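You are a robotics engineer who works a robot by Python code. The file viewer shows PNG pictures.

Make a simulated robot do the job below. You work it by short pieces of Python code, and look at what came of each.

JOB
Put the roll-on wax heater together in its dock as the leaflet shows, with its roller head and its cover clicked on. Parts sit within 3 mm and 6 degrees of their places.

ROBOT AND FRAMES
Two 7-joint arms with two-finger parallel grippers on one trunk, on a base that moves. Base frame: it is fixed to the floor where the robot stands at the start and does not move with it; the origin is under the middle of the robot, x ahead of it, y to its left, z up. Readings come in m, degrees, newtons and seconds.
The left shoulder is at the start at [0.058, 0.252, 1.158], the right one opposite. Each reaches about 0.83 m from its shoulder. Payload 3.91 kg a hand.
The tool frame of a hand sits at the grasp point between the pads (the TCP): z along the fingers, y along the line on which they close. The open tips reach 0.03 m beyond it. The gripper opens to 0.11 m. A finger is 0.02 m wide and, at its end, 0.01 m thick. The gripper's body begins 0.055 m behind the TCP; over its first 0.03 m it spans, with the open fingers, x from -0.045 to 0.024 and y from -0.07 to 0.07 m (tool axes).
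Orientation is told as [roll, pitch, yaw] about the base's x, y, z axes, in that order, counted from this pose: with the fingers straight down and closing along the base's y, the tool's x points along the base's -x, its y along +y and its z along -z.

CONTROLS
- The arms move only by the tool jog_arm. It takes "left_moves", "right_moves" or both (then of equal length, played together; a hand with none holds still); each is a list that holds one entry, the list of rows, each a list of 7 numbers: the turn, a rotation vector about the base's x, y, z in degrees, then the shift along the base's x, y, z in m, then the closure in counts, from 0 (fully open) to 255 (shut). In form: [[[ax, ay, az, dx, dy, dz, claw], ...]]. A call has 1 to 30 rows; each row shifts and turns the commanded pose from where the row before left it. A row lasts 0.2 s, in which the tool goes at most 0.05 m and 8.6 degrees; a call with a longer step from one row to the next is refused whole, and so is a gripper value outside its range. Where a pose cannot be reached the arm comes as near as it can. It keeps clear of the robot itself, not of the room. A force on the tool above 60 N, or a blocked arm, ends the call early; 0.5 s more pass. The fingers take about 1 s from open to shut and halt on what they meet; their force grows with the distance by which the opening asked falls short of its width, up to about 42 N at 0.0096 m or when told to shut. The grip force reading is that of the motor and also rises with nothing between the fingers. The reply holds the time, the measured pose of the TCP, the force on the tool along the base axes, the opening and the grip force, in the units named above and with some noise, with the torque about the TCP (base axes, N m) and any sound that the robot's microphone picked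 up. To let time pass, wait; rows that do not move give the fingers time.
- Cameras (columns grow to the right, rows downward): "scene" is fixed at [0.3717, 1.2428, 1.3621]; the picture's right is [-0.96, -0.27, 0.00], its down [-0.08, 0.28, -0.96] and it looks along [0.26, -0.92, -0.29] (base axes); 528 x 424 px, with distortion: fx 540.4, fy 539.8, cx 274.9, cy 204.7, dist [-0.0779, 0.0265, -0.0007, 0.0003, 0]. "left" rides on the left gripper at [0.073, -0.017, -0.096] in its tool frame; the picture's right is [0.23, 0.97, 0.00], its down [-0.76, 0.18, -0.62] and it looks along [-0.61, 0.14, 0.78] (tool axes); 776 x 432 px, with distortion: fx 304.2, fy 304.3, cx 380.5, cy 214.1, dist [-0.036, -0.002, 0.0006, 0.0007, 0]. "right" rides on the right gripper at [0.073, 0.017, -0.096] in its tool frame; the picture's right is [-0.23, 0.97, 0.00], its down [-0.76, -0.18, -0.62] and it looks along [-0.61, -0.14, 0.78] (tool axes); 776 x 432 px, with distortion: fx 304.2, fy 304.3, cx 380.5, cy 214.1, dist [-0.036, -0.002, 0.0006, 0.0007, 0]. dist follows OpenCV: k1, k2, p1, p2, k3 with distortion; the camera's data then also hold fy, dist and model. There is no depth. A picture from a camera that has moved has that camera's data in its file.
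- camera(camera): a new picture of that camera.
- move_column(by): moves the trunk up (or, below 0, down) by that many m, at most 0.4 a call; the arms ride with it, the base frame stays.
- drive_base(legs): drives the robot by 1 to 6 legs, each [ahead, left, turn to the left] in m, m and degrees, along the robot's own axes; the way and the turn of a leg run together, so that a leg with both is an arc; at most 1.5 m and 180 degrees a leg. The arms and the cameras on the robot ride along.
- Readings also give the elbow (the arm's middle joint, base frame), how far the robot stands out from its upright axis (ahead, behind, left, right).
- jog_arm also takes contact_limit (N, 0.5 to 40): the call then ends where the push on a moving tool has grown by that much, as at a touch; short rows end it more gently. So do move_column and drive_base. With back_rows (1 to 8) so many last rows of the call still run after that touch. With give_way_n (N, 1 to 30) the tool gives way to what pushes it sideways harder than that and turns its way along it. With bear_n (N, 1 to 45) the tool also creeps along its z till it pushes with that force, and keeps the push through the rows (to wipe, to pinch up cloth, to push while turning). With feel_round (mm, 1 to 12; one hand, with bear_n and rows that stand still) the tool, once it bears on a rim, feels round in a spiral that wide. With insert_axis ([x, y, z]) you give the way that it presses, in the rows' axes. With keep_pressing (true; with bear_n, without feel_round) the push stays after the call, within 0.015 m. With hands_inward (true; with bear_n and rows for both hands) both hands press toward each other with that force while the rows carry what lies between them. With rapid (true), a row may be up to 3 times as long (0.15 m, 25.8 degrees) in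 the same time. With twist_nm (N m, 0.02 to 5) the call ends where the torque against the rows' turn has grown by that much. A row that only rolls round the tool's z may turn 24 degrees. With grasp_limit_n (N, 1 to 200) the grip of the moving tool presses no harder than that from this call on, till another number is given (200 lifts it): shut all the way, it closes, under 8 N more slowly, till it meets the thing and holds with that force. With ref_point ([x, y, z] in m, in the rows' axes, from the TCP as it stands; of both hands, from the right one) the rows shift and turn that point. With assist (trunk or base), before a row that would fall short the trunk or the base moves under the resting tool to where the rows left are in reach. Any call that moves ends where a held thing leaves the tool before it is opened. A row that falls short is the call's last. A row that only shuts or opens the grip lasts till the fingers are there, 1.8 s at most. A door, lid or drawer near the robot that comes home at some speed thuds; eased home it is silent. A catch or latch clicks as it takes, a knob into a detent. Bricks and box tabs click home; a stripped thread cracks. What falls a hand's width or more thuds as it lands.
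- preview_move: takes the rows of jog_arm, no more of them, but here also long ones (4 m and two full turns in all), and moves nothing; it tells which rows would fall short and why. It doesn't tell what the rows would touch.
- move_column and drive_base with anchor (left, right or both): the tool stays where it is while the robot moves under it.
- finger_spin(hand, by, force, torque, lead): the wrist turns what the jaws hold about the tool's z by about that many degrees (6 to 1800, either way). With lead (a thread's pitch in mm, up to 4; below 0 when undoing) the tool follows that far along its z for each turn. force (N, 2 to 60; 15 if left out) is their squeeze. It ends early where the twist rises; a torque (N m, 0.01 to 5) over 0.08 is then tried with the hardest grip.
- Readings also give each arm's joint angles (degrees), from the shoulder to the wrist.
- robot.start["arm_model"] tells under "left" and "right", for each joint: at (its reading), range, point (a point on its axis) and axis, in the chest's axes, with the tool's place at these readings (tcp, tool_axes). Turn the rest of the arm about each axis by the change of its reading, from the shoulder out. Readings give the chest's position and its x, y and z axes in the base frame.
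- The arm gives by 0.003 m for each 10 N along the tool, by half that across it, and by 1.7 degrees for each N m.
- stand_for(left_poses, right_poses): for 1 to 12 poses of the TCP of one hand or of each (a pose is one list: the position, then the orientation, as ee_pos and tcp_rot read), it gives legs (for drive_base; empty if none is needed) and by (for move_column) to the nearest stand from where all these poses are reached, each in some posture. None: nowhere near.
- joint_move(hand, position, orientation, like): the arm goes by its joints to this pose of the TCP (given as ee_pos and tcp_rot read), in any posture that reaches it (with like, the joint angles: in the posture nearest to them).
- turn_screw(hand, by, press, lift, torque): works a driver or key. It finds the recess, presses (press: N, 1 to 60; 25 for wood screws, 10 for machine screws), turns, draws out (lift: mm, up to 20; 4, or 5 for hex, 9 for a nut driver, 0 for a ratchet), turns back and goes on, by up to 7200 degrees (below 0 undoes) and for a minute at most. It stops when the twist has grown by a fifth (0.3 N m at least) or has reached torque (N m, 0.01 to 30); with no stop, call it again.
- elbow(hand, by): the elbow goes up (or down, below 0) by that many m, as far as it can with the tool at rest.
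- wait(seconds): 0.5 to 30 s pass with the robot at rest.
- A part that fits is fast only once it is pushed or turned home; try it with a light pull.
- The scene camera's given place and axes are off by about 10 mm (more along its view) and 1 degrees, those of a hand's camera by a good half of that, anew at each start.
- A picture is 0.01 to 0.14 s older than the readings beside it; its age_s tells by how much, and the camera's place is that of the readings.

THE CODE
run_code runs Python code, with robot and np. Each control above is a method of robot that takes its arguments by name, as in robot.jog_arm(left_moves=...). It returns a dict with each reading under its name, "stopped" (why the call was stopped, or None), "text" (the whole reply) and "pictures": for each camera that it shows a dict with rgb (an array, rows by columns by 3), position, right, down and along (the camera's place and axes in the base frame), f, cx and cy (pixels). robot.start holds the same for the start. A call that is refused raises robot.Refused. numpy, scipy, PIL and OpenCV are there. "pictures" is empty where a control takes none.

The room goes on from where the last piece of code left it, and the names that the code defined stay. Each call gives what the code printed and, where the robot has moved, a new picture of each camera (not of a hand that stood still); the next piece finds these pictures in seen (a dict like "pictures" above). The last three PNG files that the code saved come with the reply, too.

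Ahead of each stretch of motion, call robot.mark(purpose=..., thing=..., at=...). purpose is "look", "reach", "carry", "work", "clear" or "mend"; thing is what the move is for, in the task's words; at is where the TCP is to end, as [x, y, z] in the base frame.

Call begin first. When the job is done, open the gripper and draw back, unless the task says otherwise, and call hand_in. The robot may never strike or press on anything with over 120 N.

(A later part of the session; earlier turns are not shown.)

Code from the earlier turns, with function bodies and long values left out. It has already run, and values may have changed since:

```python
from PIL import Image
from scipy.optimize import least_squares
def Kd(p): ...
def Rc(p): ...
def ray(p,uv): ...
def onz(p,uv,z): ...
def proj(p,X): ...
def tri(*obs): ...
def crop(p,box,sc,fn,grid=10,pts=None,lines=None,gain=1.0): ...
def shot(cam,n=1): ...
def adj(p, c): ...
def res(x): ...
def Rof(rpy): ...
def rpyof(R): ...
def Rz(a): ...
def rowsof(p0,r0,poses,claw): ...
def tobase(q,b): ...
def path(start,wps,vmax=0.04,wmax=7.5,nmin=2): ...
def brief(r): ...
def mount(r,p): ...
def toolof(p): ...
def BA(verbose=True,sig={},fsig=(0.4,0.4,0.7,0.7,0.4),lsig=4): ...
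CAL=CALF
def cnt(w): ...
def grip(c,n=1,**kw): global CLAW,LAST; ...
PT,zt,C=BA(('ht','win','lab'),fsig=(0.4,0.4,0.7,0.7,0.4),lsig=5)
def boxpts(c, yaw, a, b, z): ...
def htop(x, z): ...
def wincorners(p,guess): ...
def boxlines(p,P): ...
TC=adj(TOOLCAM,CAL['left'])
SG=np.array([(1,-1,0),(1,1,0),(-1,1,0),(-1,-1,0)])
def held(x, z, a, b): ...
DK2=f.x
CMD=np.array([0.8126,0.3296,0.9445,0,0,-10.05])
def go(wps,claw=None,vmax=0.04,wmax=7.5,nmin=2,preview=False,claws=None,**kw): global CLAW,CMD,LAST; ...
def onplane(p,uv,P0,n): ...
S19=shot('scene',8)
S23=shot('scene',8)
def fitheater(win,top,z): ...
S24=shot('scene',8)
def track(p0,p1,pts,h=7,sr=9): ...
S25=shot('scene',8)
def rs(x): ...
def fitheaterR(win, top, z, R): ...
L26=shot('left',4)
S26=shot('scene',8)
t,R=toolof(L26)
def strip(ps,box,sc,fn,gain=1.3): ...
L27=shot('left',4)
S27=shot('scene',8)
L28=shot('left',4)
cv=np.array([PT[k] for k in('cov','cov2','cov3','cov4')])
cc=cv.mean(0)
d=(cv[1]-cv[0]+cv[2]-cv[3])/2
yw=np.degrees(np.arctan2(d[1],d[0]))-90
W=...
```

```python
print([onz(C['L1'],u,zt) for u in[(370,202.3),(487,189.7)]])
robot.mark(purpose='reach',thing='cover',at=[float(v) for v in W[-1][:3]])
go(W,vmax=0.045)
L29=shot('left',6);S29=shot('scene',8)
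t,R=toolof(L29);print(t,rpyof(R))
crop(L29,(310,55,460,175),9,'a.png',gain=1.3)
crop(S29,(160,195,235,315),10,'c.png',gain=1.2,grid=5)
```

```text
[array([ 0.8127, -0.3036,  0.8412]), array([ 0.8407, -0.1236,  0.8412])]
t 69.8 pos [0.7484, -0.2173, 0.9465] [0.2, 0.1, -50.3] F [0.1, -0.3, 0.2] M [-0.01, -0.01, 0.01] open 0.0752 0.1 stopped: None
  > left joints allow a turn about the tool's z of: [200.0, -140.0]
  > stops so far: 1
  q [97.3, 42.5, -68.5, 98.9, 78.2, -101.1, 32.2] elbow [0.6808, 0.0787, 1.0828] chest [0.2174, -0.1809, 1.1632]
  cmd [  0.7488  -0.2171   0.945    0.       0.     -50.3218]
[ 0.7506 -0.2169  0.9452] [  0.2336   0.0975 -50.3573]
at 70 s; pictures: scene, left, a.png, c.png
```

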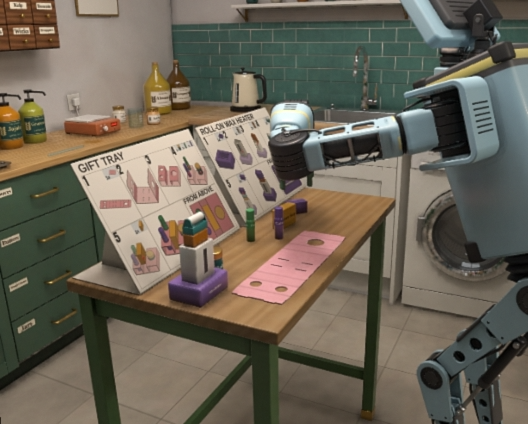

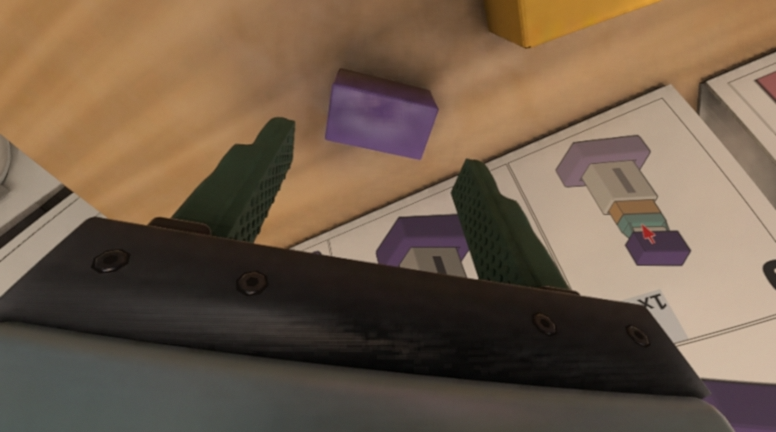

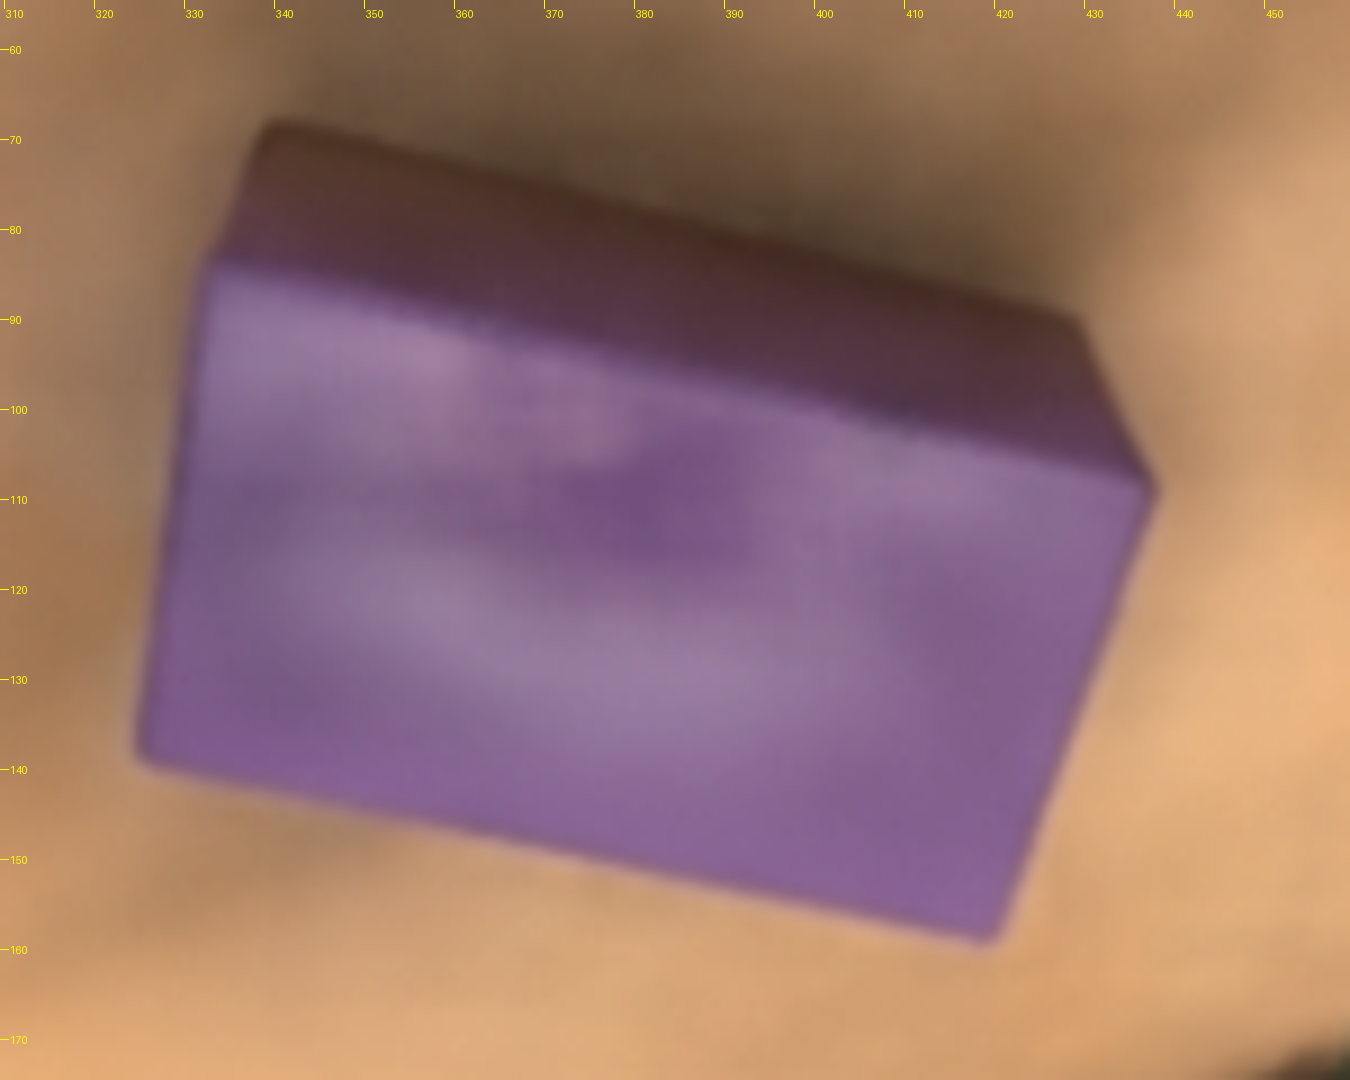

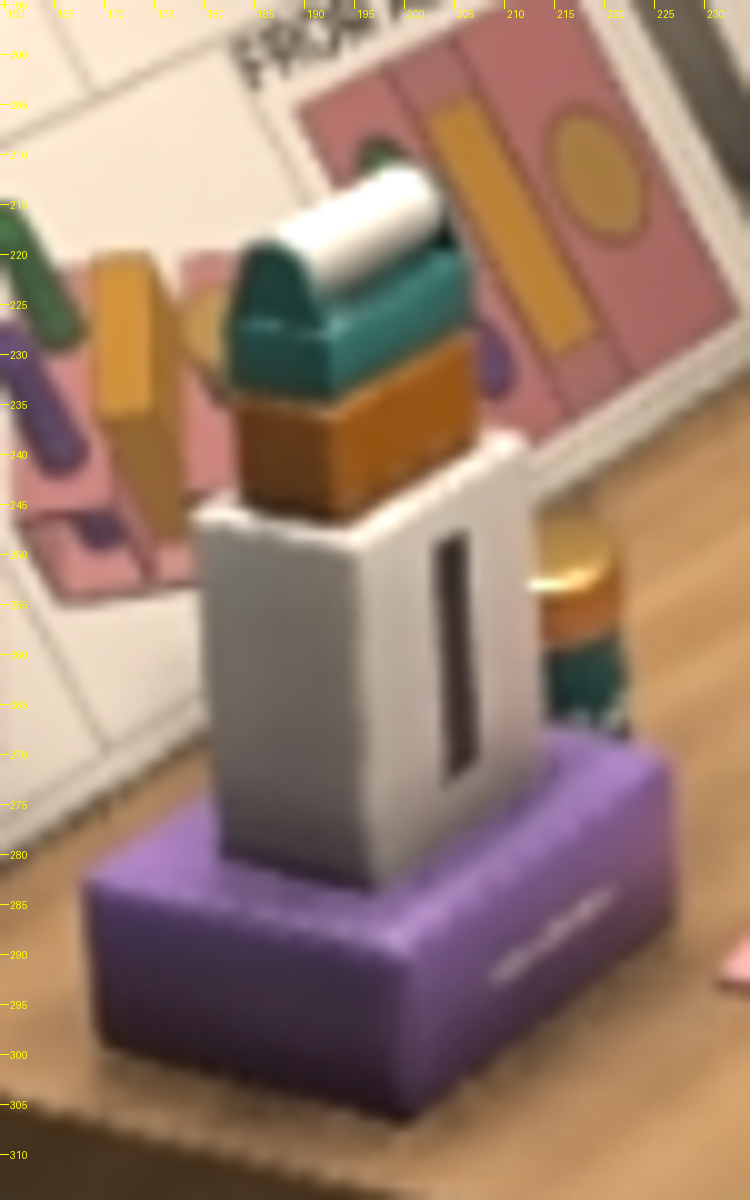

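```python
c29=adj(L29,CAL['left'])
def rs(x):
    P=lambda z:np.array([x[0],x[1],z])+np.array([(-1,-1,0),(-1,1,0),(1,1,0),(1,-1,0)])*[x[4],x[3],0]@Rz(x[2]).T
    return np.r_[(proj(c29,P(zt+x[5]))-[(331.7,82.7),(438.8,108.5),(420.3,160),(324.2,139.3)]).ravel(),(proj(c29,P(zt)[:2])-[(339.2,66.8),(429.5,89.7)]).ravel()]
f=least_squares(rs,[*cc[:2],yw,0.0284,0.016,0.034]);print(f.x,f.fun.round(1));CV=f.x
dlt=f.x[:2]-t[:2];dy=f.x[2]-rpyof(R)[2];print(dlt,dy)
assert np.abs(dlt).max()<0.004 and abs(dy)<3
P_=[float(CMD[0]+dlt[0]),float(CMD[1]+dlt[1])];Y=CMD[5]+dy
robot.mark(purpose='reach',thing='cover',at=[*P_,0.8765])
go([[*P_,0.91,0,0,Y],[*P_,0.8765,0,0,Y]],claw=cnt(0.07),vmax=0.018)
L30=shot('left',3)
grip(255)
L31=shot('left',4)
robot.mark(purpose='carry',thing='cover',at=[P_[0]-0.002,P_[1]+0.002,0.905])
go([[*P_,0.89,0,0,Y],[P_[0]-0.002,P_[1]+0.002,0.905,0,0,Y+0.5]],vmax=0.015)
L32=shot('left',6)
for p in(L30,L31,L32): t,R=toolof(p);print(t,rpyof(R))
crop(L31,(285,95,485,250),7,'a.png',gain=1.4)
crop(L32,(285,95,485,250),7,'b.png',gain=1.4)
```

```text
[  0.7499  -0.2156 -50.566    0.0288   0.0159   0.0357] [ 0.1  0.  -0.2  0.1  0.   0.  -0.2 -0.   0.1  0.1  0.3 -0.2]
[-0.0007  0.0013] -0.20870308490538747
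t 71.4 pos [0.7478, -0.2157, 0.8755] [0.1, 0.2, -50.2] F [0.5, -0.3, 0.1] M [0.04, 0.01, 0.0] open 0.0699 0.1 stopped: None
  > left joints allow a turn about the tool's z of: [200.0, -150.0]
  > stops so far: 1
  q [91.7, 42.5, -72.2, 97.3, 73.2, -93.7, 31.1] elbow [0.672, 0.0826, 1.0569] chest [0.2166, -0.1816, 1.162]
  cmd [  0.7481  -0.2158   0.8765   0.       0.     -50.5305]
t 72.9 pos [0.7478, -0.2155, 0.8759] [0.1, 0.2, -50.2] F [0.0, -1.2, 0.0] M [-0.01, 0.01, 0.01] open 0.058 42.0 stopped: None
  > left joints allow a turn about the tool's z of: [200.0, -150.0]
  > stops so far: 1
  q [91.7, 42.5, -72.2, 97.3, 73.2, -93.7, 31.1] elbow [0.672, 0.0826, 1.0569] chest [0.2166, -0.1815, 1.162]
t 74.2 pos [0.7445, -0.2146, 0.9053] [0.1, 0.2, -49.8] F [-0.8, 0.0, -0.5] M [0.01, -0.01, 0.01] open 0.058 42.1 stopped: None
  > left joints allow a turn about the tool's z of: [200.0, -140.0]
  > stops so far: 1
  q [93.8, 43.0, -70.5, 99.0, 75.3, -96.9, 32.4] elbow [0.6739, 0.0809, 1.0657] chest [0.2166, -0.1815, 1.162]
  cmd [  0.7461  -0.2138   0.905    0.       0.     -50.0305]
[ 0.7502 -0.2164  0.8763] [  0.1652   0.1372 -50.2699]
[ 0.7502 -0.2162  0.8767] [  0.178    0.1323 -50.2677]
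[ 0.7464 -0.2148  0.9045] [  0.1593   0.1221 -49.7096]
at 74 s; pictures: scene, left, a.png, b.png
```

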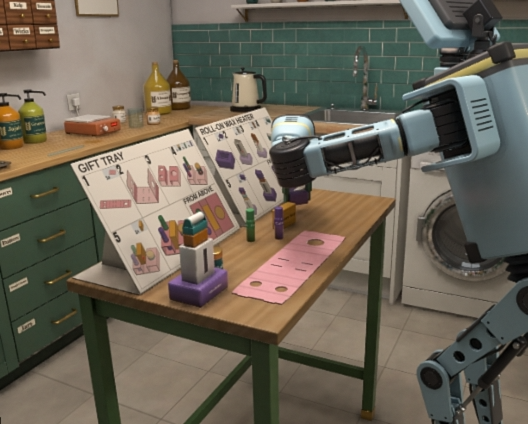

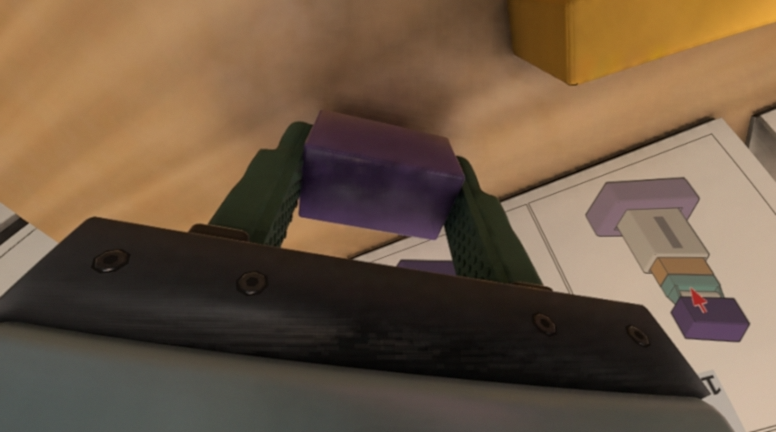

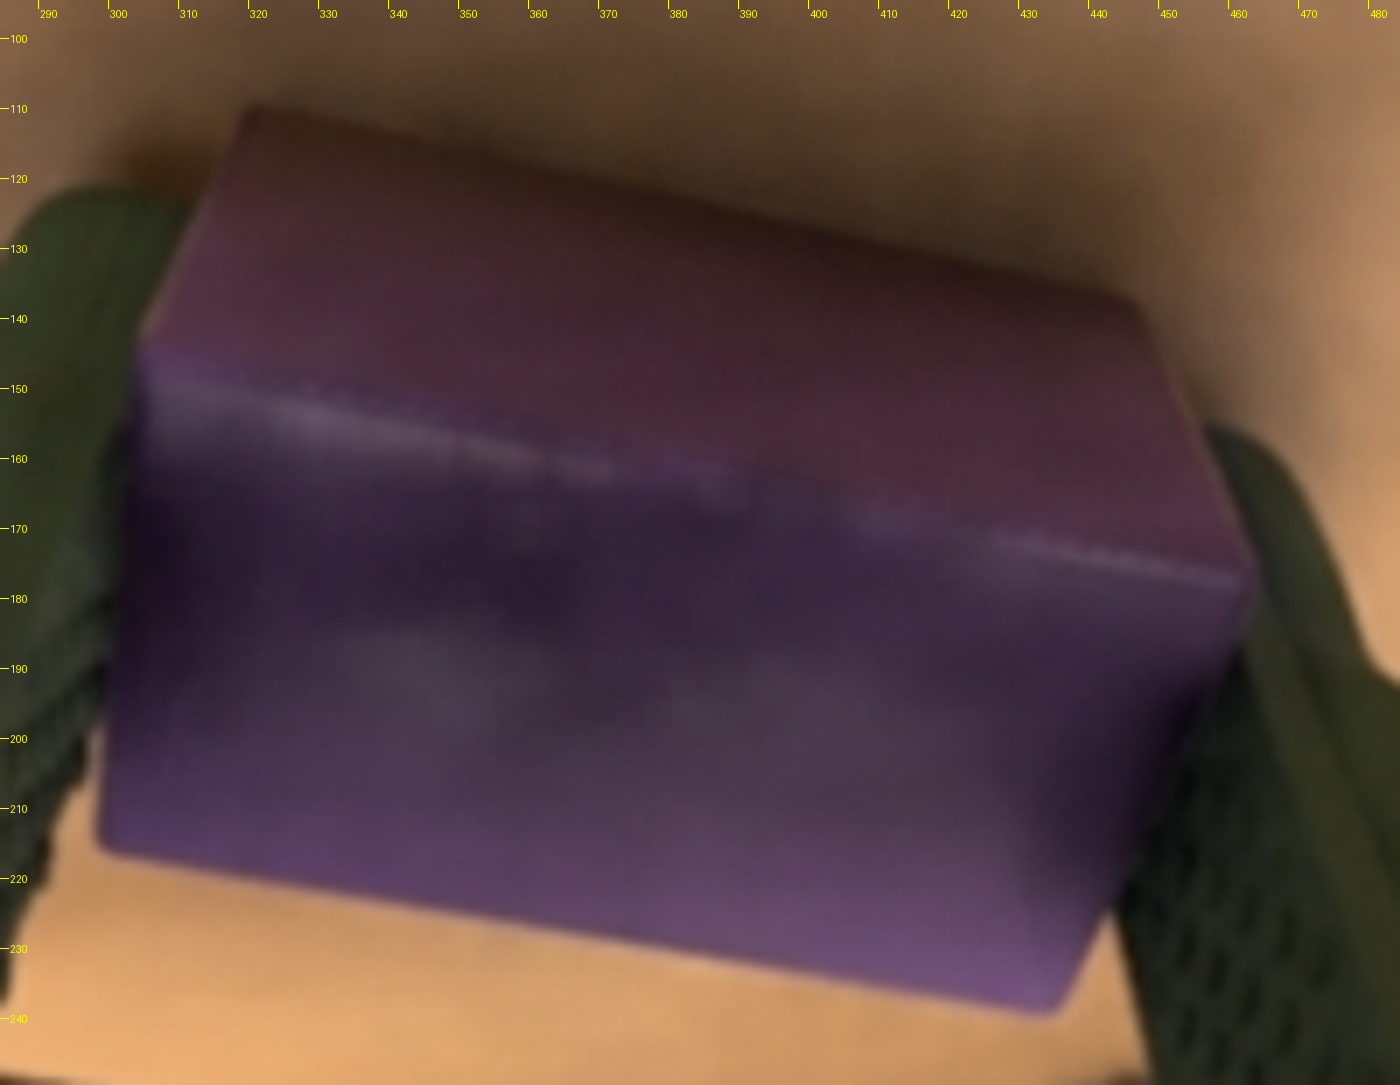

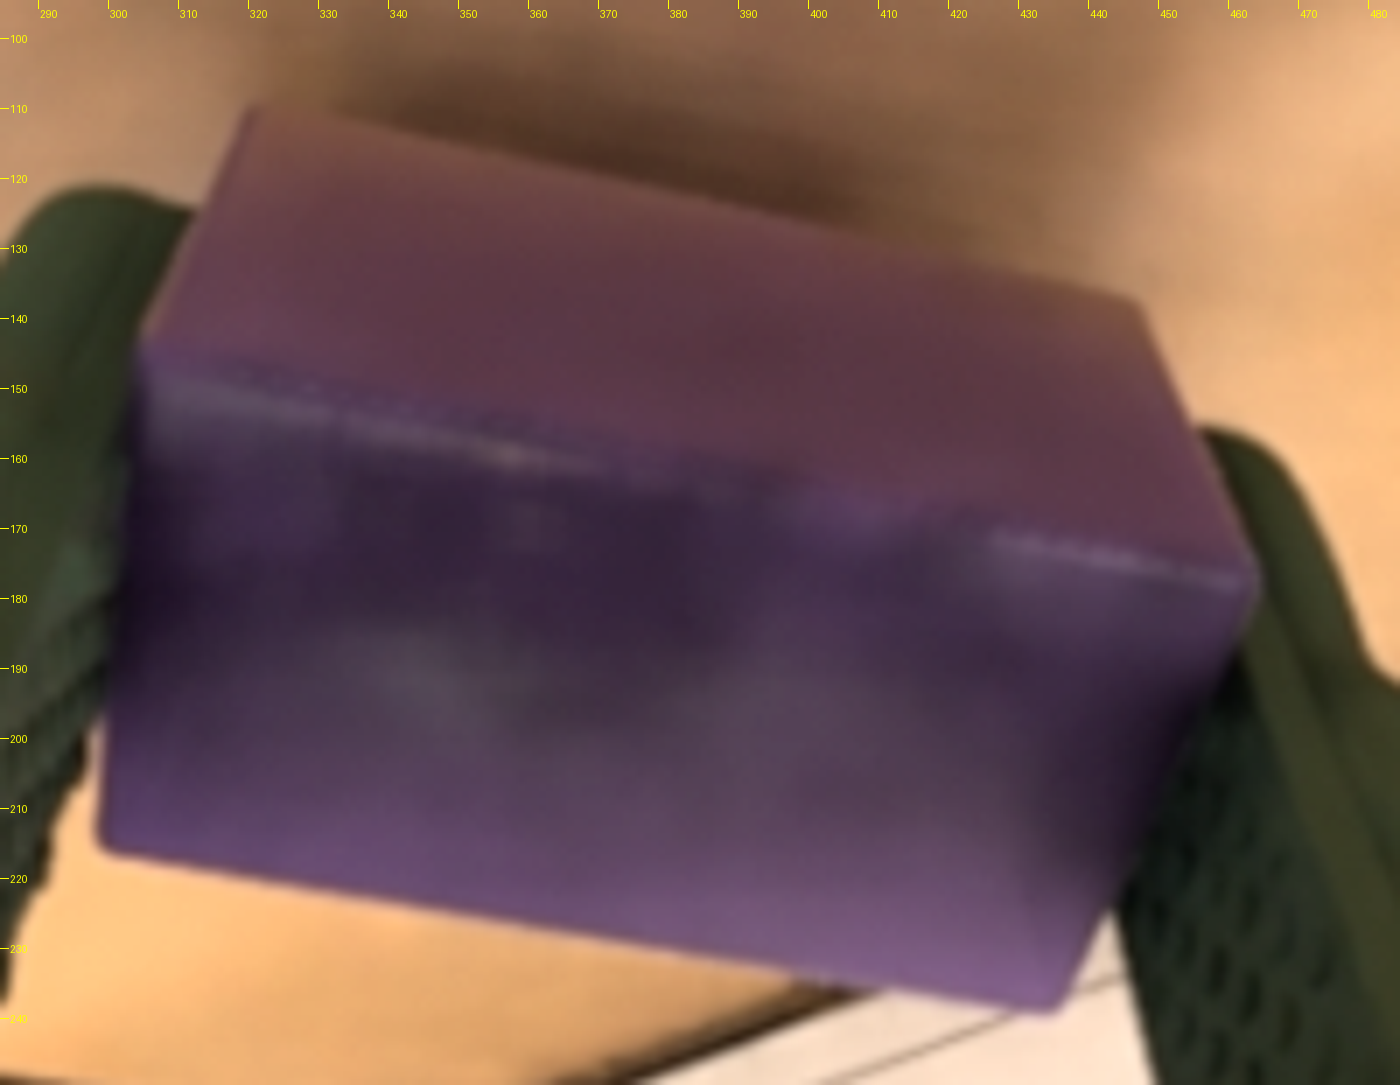

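```python
def rs(x):
    return np.r_[(proj(TC,held(x,-0.0357,0.029,0.016))-[(303.8,143),(464.6,177),(435.2,240),(297.8,216.2)]).ravel(),(proj(TC,held(x,0,0.029,0.016)[:2])-[(319.6,108.8),(447.6,137.6)]).ravel(),x[3:5]/0.5]
f=least_squares(rs,[0,0,0.035,0,0,0]);VX=f.x;print('cover bottom in tool',f.x,f.fun.round(1))
W=[[0.74,-0.18,0.965,0,0,-47],[0.735,0.0,1.035,0,0,-31],[0.782,0.24,1.07,0,0,-13],[0.807,0.318,1.063,0,0,-9.9],[0.8112,0.3325,1.053,0,0,-9.6]]
go(W,preview=True,vmax=0.035)
robot.mark(purpose='carry',thing='cover',at=[0.8112,0.3325,1.053])
go(W,vmax=0.035)
L33=shot('left',6);S33=shot('scene',8)
t,R=toolof(L33);print(t,rpyof(R))
crop(L33,(300,30,470,160),8,'a.png',gain=1.3)
crop(S33,(168,180,222,255),16,'c.png',gain=1.3,grid=5)
```

```text
cover bottom in tool [-0.0012 -0.0001  0.0365  0.0573 -0.2798 -0.1268] [-0.1  0.6 -0.1  0.1  0.   0.4 -0.2 -0.   0.8 -0.5 -0.3 -0.7  0.1 -0.6]
20 every row is in reach
t 78.5 pos [0.8104, 0.3316, 1.0527] [0.1, 0.2, -9.4] F [0.1, -0.3, -1.0] M [-0.01, -0.03, 0.0] open 0.058 42.2 stopped: None
  > left joints allow a turn about the tool's z of: [160.0, -170.0]
  > stops so far: 1
  q [92.3, 98.5, -55.4, 72.1, 89.5, -102.3, -5.0] elbow [0.5085, 0.3226, 1.1746] chest [0.2184, -0.1824, 1.1597]
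  cmd [ 0.8112  0.3325  1.053   0.      0.     -9.6   ]
[0.813  0.3323 1.0514] [ 0.0062  0.0149 -9.4778]
at 79 s; pictures: scene, left, a.png, c.png
```

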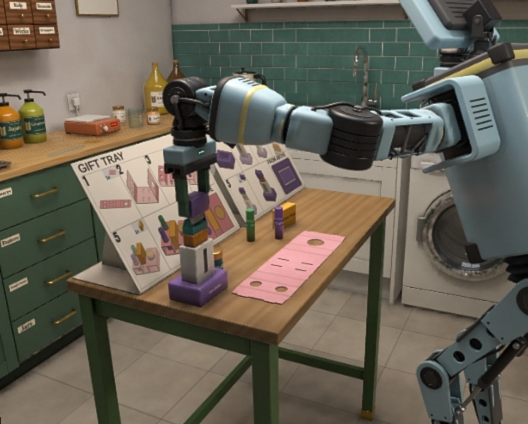

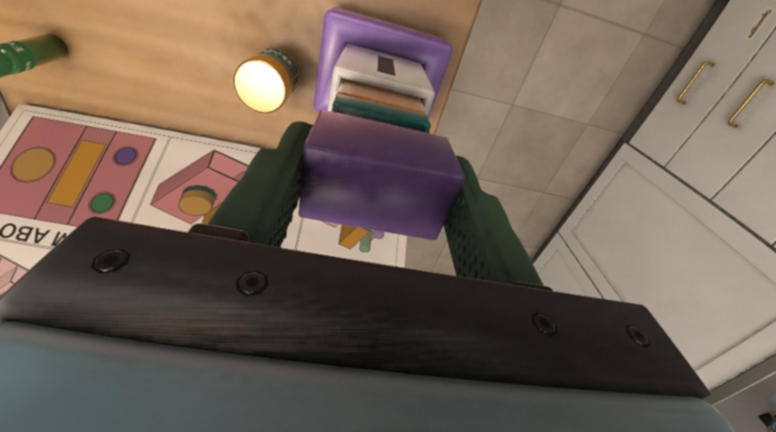

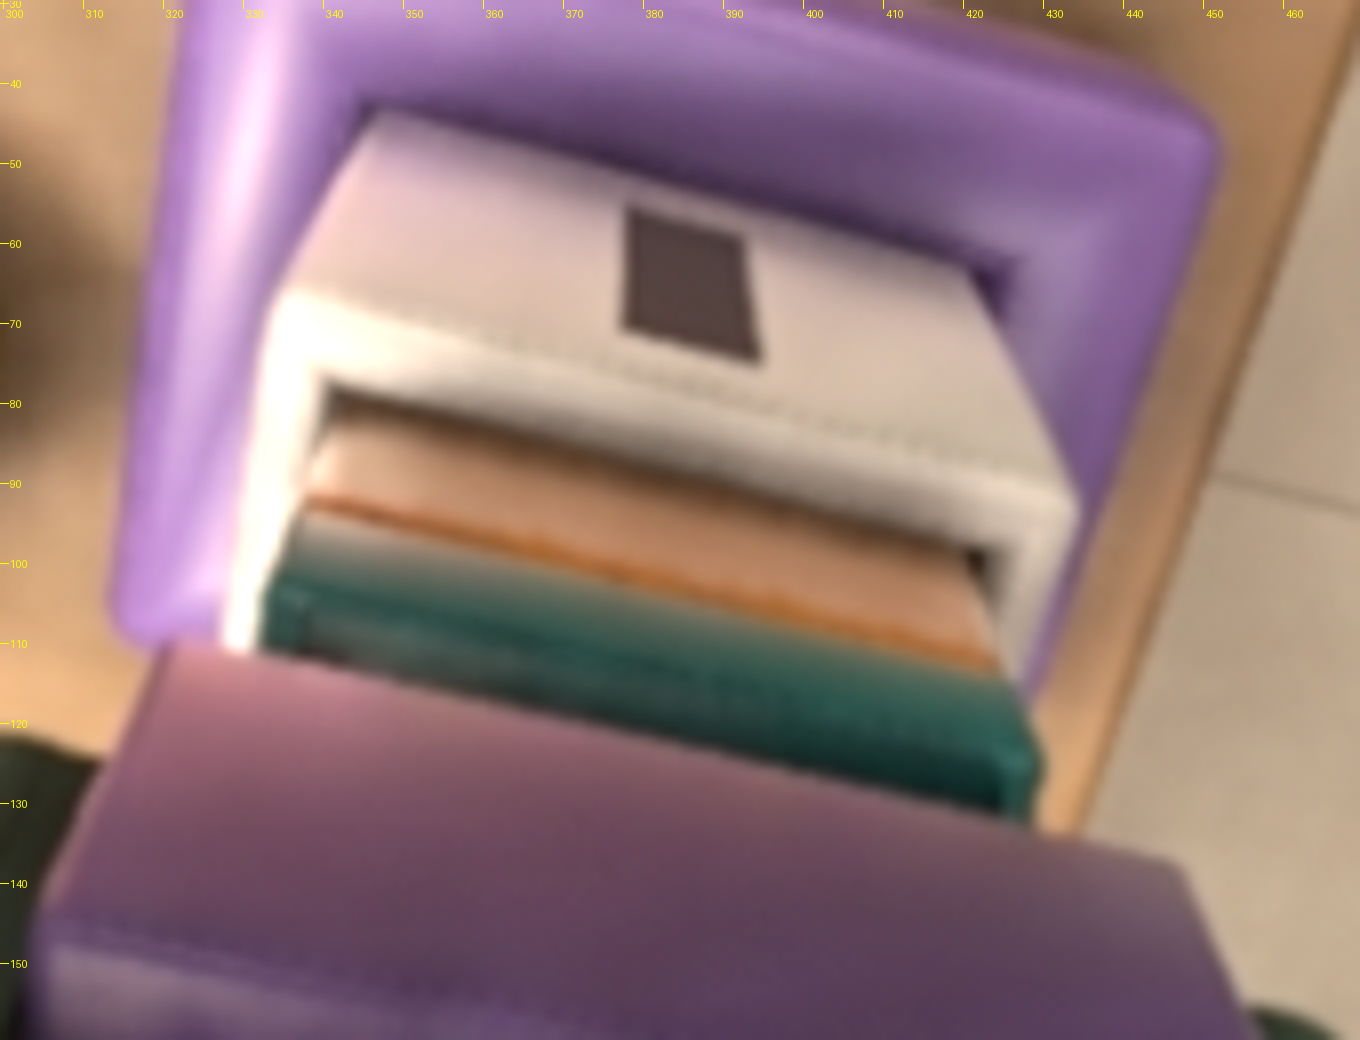

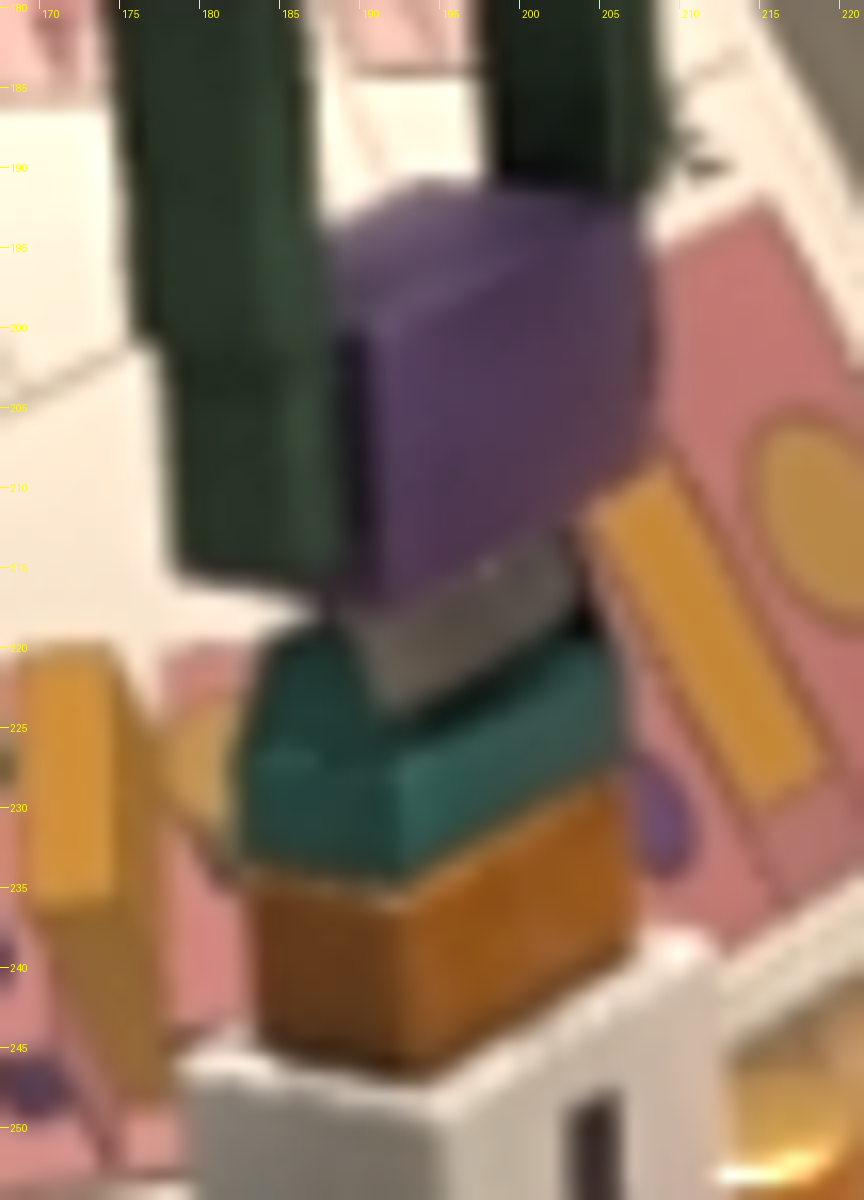

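```python
def fithead(bot,top,z,R):
    Rt=R.T@Rof([0,0,rpyof(R)[2]])
    def rs(x):
        Rr=Rt@Rz(x[3]);P=lambda h:x[:3]+(SG[:2]*[0.0123,0.0255,0]+[0,0,h])@Rr.T
        return np.r_[(proj(TC,P(0))-bot).ravel(),(proj(TC,P(-0.014))-top).ravel()*0.5,(x[2]-z)/0.001*0.7]
    f=least_squares(rs,[0,0,z,0]);print('head in tool',f.x,f.fun.round(1));return f.x
R28=toolof(L28)[1]
h28,Rt28=fitheaterR([(376,65.8),(393.5,70.3),(397.3,94),(375,88)],[(321.5,84.5),(445,114.5)],0.059,R28)
d28=fithead([(324,120.5),(435,145.6)],[(318.3,134.3),(441.5,160.3)],0.0330,R28)
rel=Rt28.T@(d28[:3]-h28[:3]);print('head rel heater',rel)
W33=[(377.6,55),(392.5,59),(395,75.5),(377,70.7)];T33=[(333.8,66),(435,91)]
h33,Rt=fitheaterR(W33,T33,0.1008,R)
p=h33[:3]+Rt@rel
d33=fithead([(336.8,93.7),(425.3,114)],[(333.3,101.5),(430.3,123.5)],p[2],R)
print('offset world',R@(p-VX[:3]),R@(d33[:3]-VX[:3]),'yaw',-(d33[3]-VX[5]))
```

```text
heater in tool [-0.0006 -0.0009  0.0587  0.3768] [ 0.3 -1.   0.5 -0.8  0.1  0.3 -0.1  0.3 -0.2 -0.  -0.2  0.4 -0.2]
head in tool [-0.0015 -0.0013  0.0335  0.1396] [-0.3  0.1  0.6  0.1  0.  -0.3 -0.6  0.   0.4]
head rel heater [-0.0009 -0.0004 -0.0252]
heater in tool [-0.0013 -0.0002  0.1007  0.131 ] [ 0.2 -0.4  0.1 -0.3 -0.   0.2 -0.1  0.   0.1  0.  -0.2  0.2 -0. ]
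head in tool [-0.0021 -0.0005  0.0758 -0.3062] [-0.2 -0.1  0.6  0.1  0.   0.1 -0.7 -0.   0.2]
offset world [ 0.0008 -0.0006 -0.0391] [ 0.0008 -0.0005 -0.0393] yaw 0.17936891113409026
at 79 s; pictures: none, as the robot has not moved
```

```python
robot.mark(purpose='work',thing='cover',at=[0.812,0.3318,1.014])
r=go([[0.812,0.3318,1.046,0,0,-9.5],[0.812,0.3318,1.008,0,0,-9.5]],vmax=0.003,contact_limit=7)
L34=shot('left',4);S34=shot('scene',8)
t,R=toolof(L34);print(t,rpyof(R))
crop(L34,(295,40,475,190),7,'a.png',gain=1.3)
crop(S34,(168,190,222,260),16,'c.png',gain=1.3,grid=5)
```

```text
t 81.3 pos [0.8109, 0.3326, 1.0295] [0.2, 0.2, -9.4] F [-0.6, 0.0, 1.3] M [0.0, 0.03, 0.02] open 0.058 41.9 stopped: stopped in row 11 (left hand): the force on the tool changed by as much as was asked; the commanded pose now lies on the row's line, as far along as the tool got
  > left joints allow a turn about the tool's z of: [160.0, -170.0]
  > stops so far: 1
  > stopped in row 11 (left hand): the force on the tool changed by as much as was asked; the commanded pose now lies on the row's line, as far along as the tool got
  q [90.6, 99.0, -58.5, 72.5, 91.4, -98.0, -5.0] elbow [0.5044, 0.3256, 1.1766] chest [0.2181, -0.1812, 1.1605]
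  cmd [ 0.812   0.3318  1.0295  0.      0.     -9.5   ]
[0.8128 0.3338 1.0296] [ 0.0727  0.018  -9.3385]
at 81 s; pictures: scene, left, a.png, c.png
```

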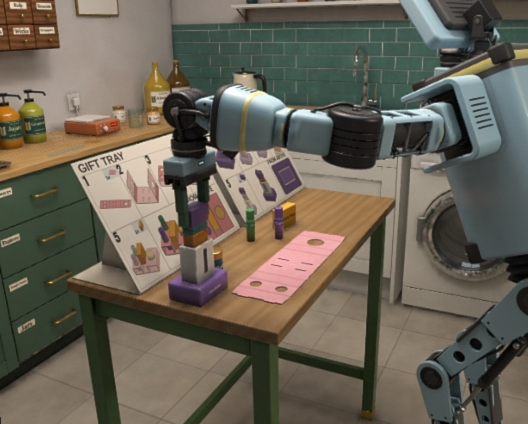

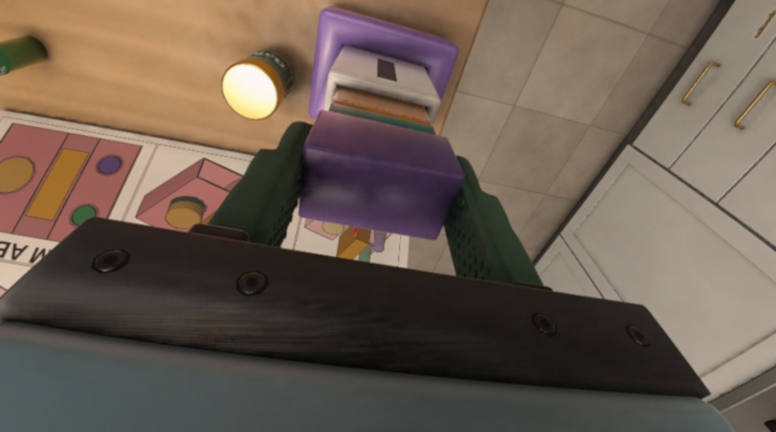

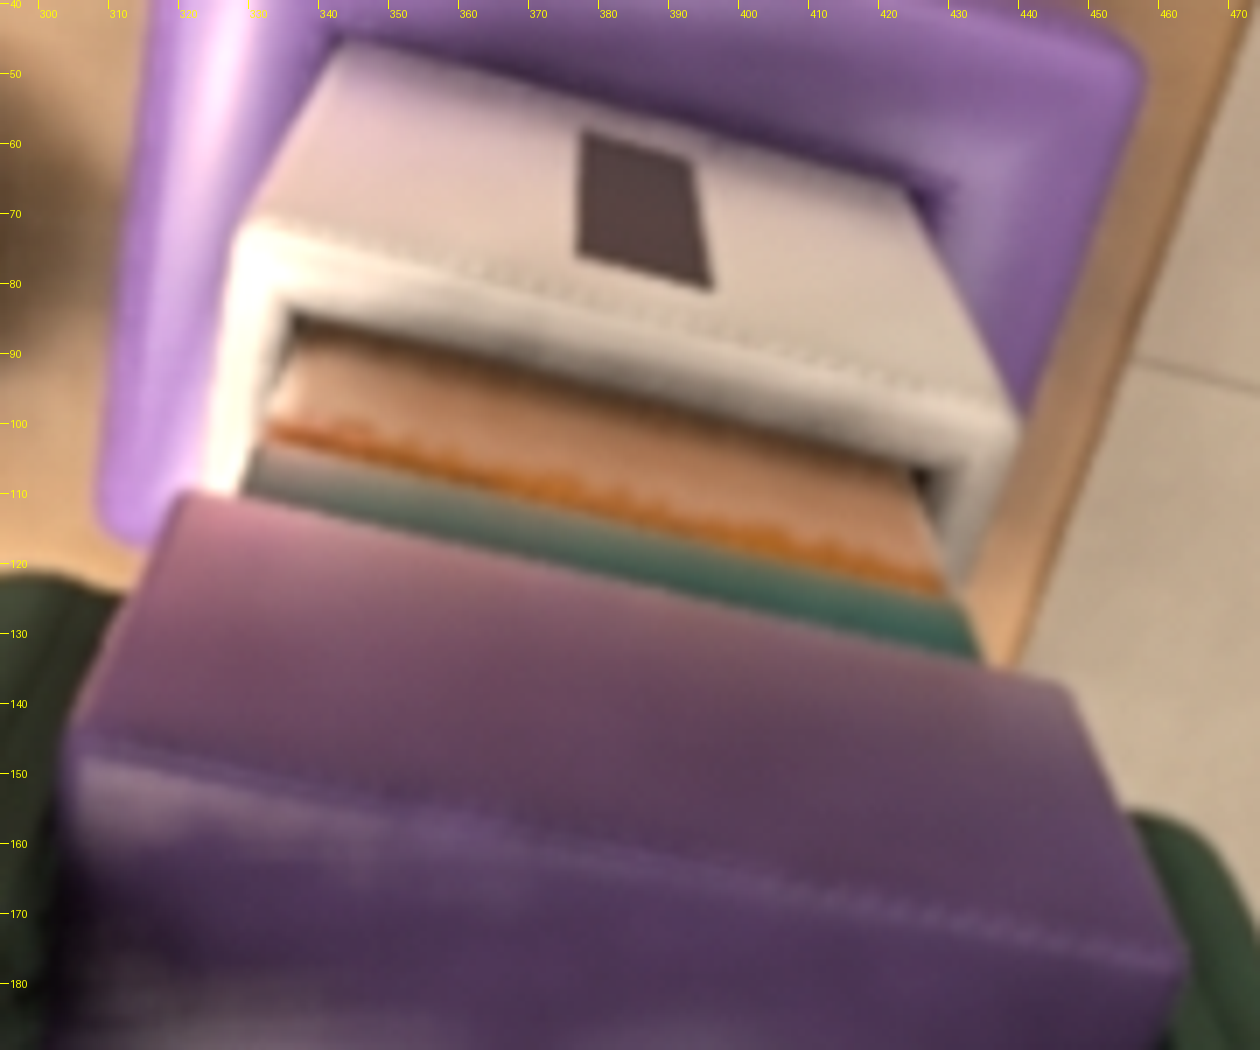

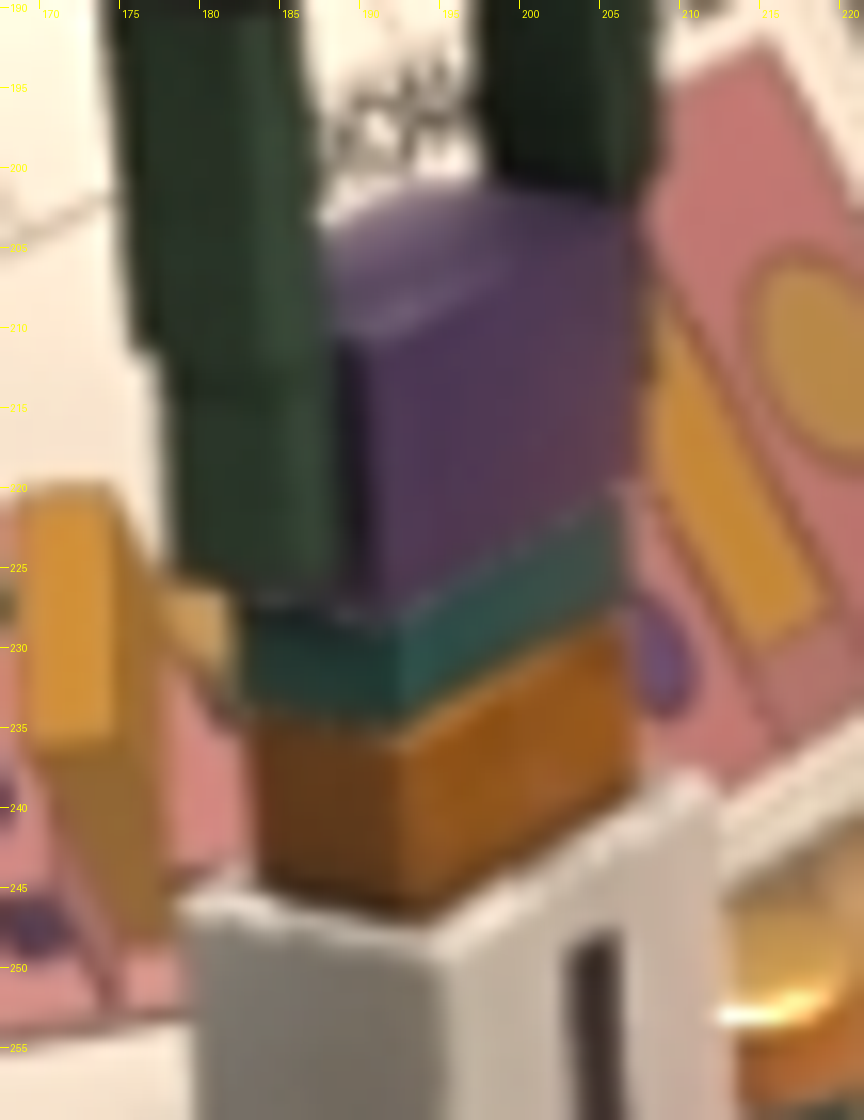

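```python
W34=[(377.6,57.7),(393.3,62.3),(396.5,81.3),(376.7,76)];T34=[(328.7,70.5),(440.8,98.5)]
h34,Rt=fitheaterR(W34,T34,0.078,R)
p=h34[:3]+Rt@rel
d34=fithead([(331.8,102.5),(429.8,124.8)],[(327.7,112),(435,135.8)],p[2],R)
print('offset world',R@(p-VX[:3]),R@(d34[:3]-VX[:3]),'yaw',-(d34[3]-VX[5]))
sa=adj(S34,CAL['scene']);sa['position']=sa['position']+DK2[9:12]
cb=t+held(VX,0,0.029,0.016)@R.T;ct=t+held(VX,-0.0357,0.029,0.016)@R.T
hb=t+held(np.r_[d34[:3],0,0,d34[3]],0,0.0255,0.0123)@R.T
print(proj(sa,cb).round(1).tolist(),proj(sa,ct).round(1).tolist(),proj(sa,hb).round(1).tolist())
crop(S34,(174,196,214,246),24,'c.png',gain=1.8,grid=2,lines=boxlines(sa,cb)+boxlines(sa,ct)+boxlines(sa,hb))
crop(S34,(174,196,214,246),24,'b.png',gain=1.8,grid=2)
```

```text
heater in tool [ 0.0009 -0.0007  0.0783  0.4831] [ 0.  -0.4  0.3 -0.1 -0.3  0.2  0.1 -0.1  0.3  0.  -0.2  0.1  0.1]
head in tool [-0.0002 -0.0011  0.0547 -0.1697] [-0.8 -0.2  1.1  0.2 -0.4  0.1 -0.1  0.3  1.1]
offset world [-0.0014 -0.0007 -0.0166] [-0.0012 -0.0008 -0.0182] yaw 0.04293222190514287
[[209.2, 220.1], [192.9, 229.5], [179.1, 227.1], [195.8, 217.9]] [[208.3, 203.2], [191.8, 211.9], [177.9, 209.6], [194.9, 201.2]] [[207.9, 228.9], [193.6, 237.3], [183.1, 235.4], [197.6, 227.1]]
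at 81 s; pictures: c.png, b.png
```

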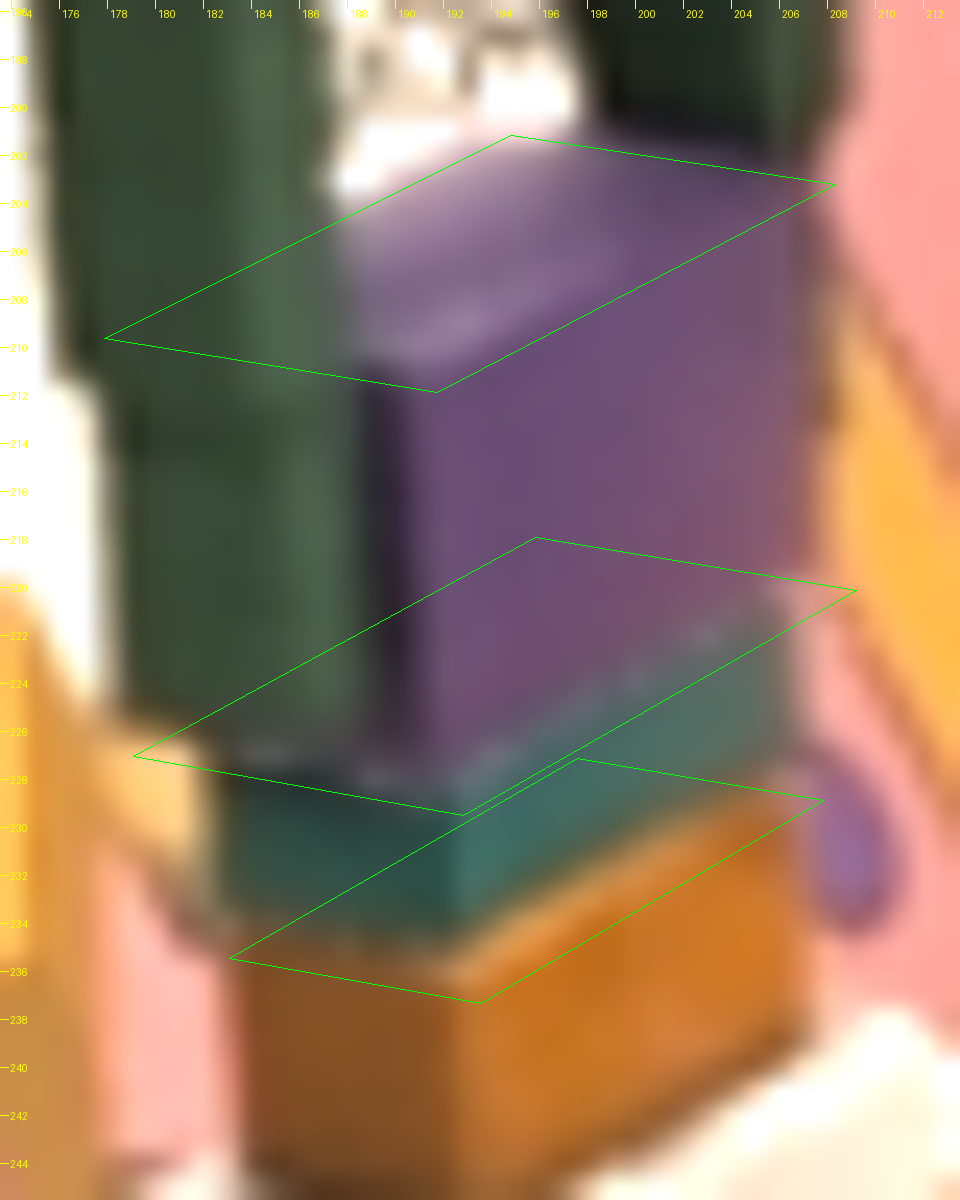

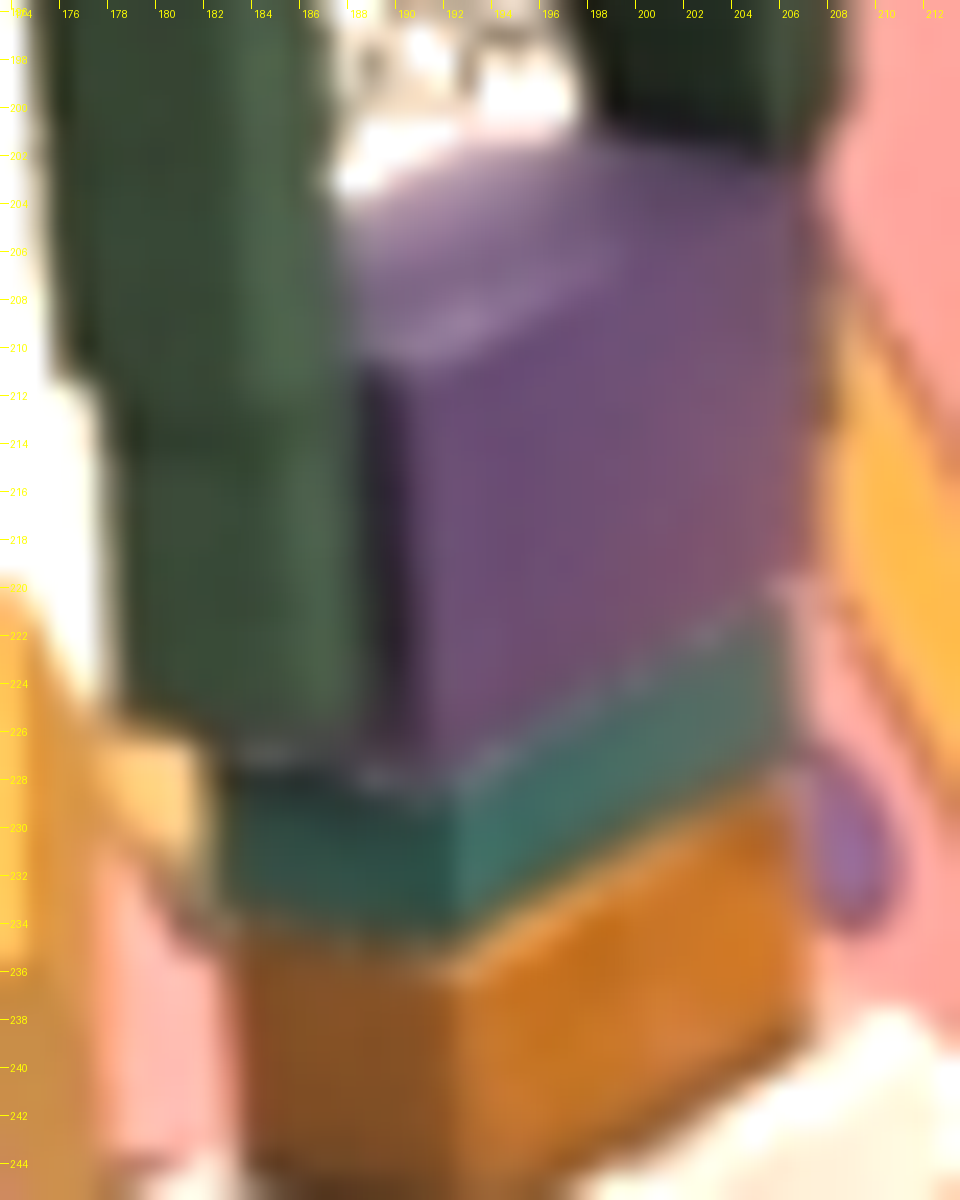

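```python
robot.mark(purpose='work',thing='cover',at=[0.8103,0.3309,1.014])
r=go([[0.8112,0.3314,1.0315,0,0,-9.6],[0.8103,0.3309,1.0315,0,0,-9.6],[0.8103,0.3309,1.028,0,0,-9.6],[0.8103,0.3309,1.008,0,0,-9.6]],vmax=0.0018,contact_limit=8)
L35=shot('left',4);S35=shot('scene',8)
t,R=toolof(L35);print(t,rpyof(R))
crop(L35,(295,40,475,190),7,'a.png',gain=1.3)
crop(S35,(168,190,222,260),16,'c.png',gain=1.3,grid=5)
```

```text
t 85.1 pos [0.8097, 0.3321, 1.0148] [0.2, -0.2, -9.2] F [1.0, 1.1, 1.7] M [-0.02, 0.0, 0.01] open 0.058 41.6 stopped: stopped in row 17 (left hand): the force on the tool changed by as much as was asked; the commanded pose now lies on the row's line, as far along as the tool got
  > left joints allow a turn about the tool's z of: [160.0, -170.0]
  > heard: snap
  > stops so far: 1
  > stopped in row 17 (left hand): the force on the tool changed by as much as was asked; the commanded pose now lies on the row's line, as far along as the tool got
  q [89.4, 100.5, -61.3, 74.5, 93.4, -94.0, -4.2] elbow [0.5006, 0.3287, 1.182] chest [0.2183, -0.1811, 1.1605]
  cmd [ 0.8103  0.3309  1.0148  0.      0.     -9.6   ]
[0.8102 0.3306 1.0151] [ 0.1868 -0.1689 -9.2611]
at 85 s; pictures: scene, left, a.png, c.png
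```

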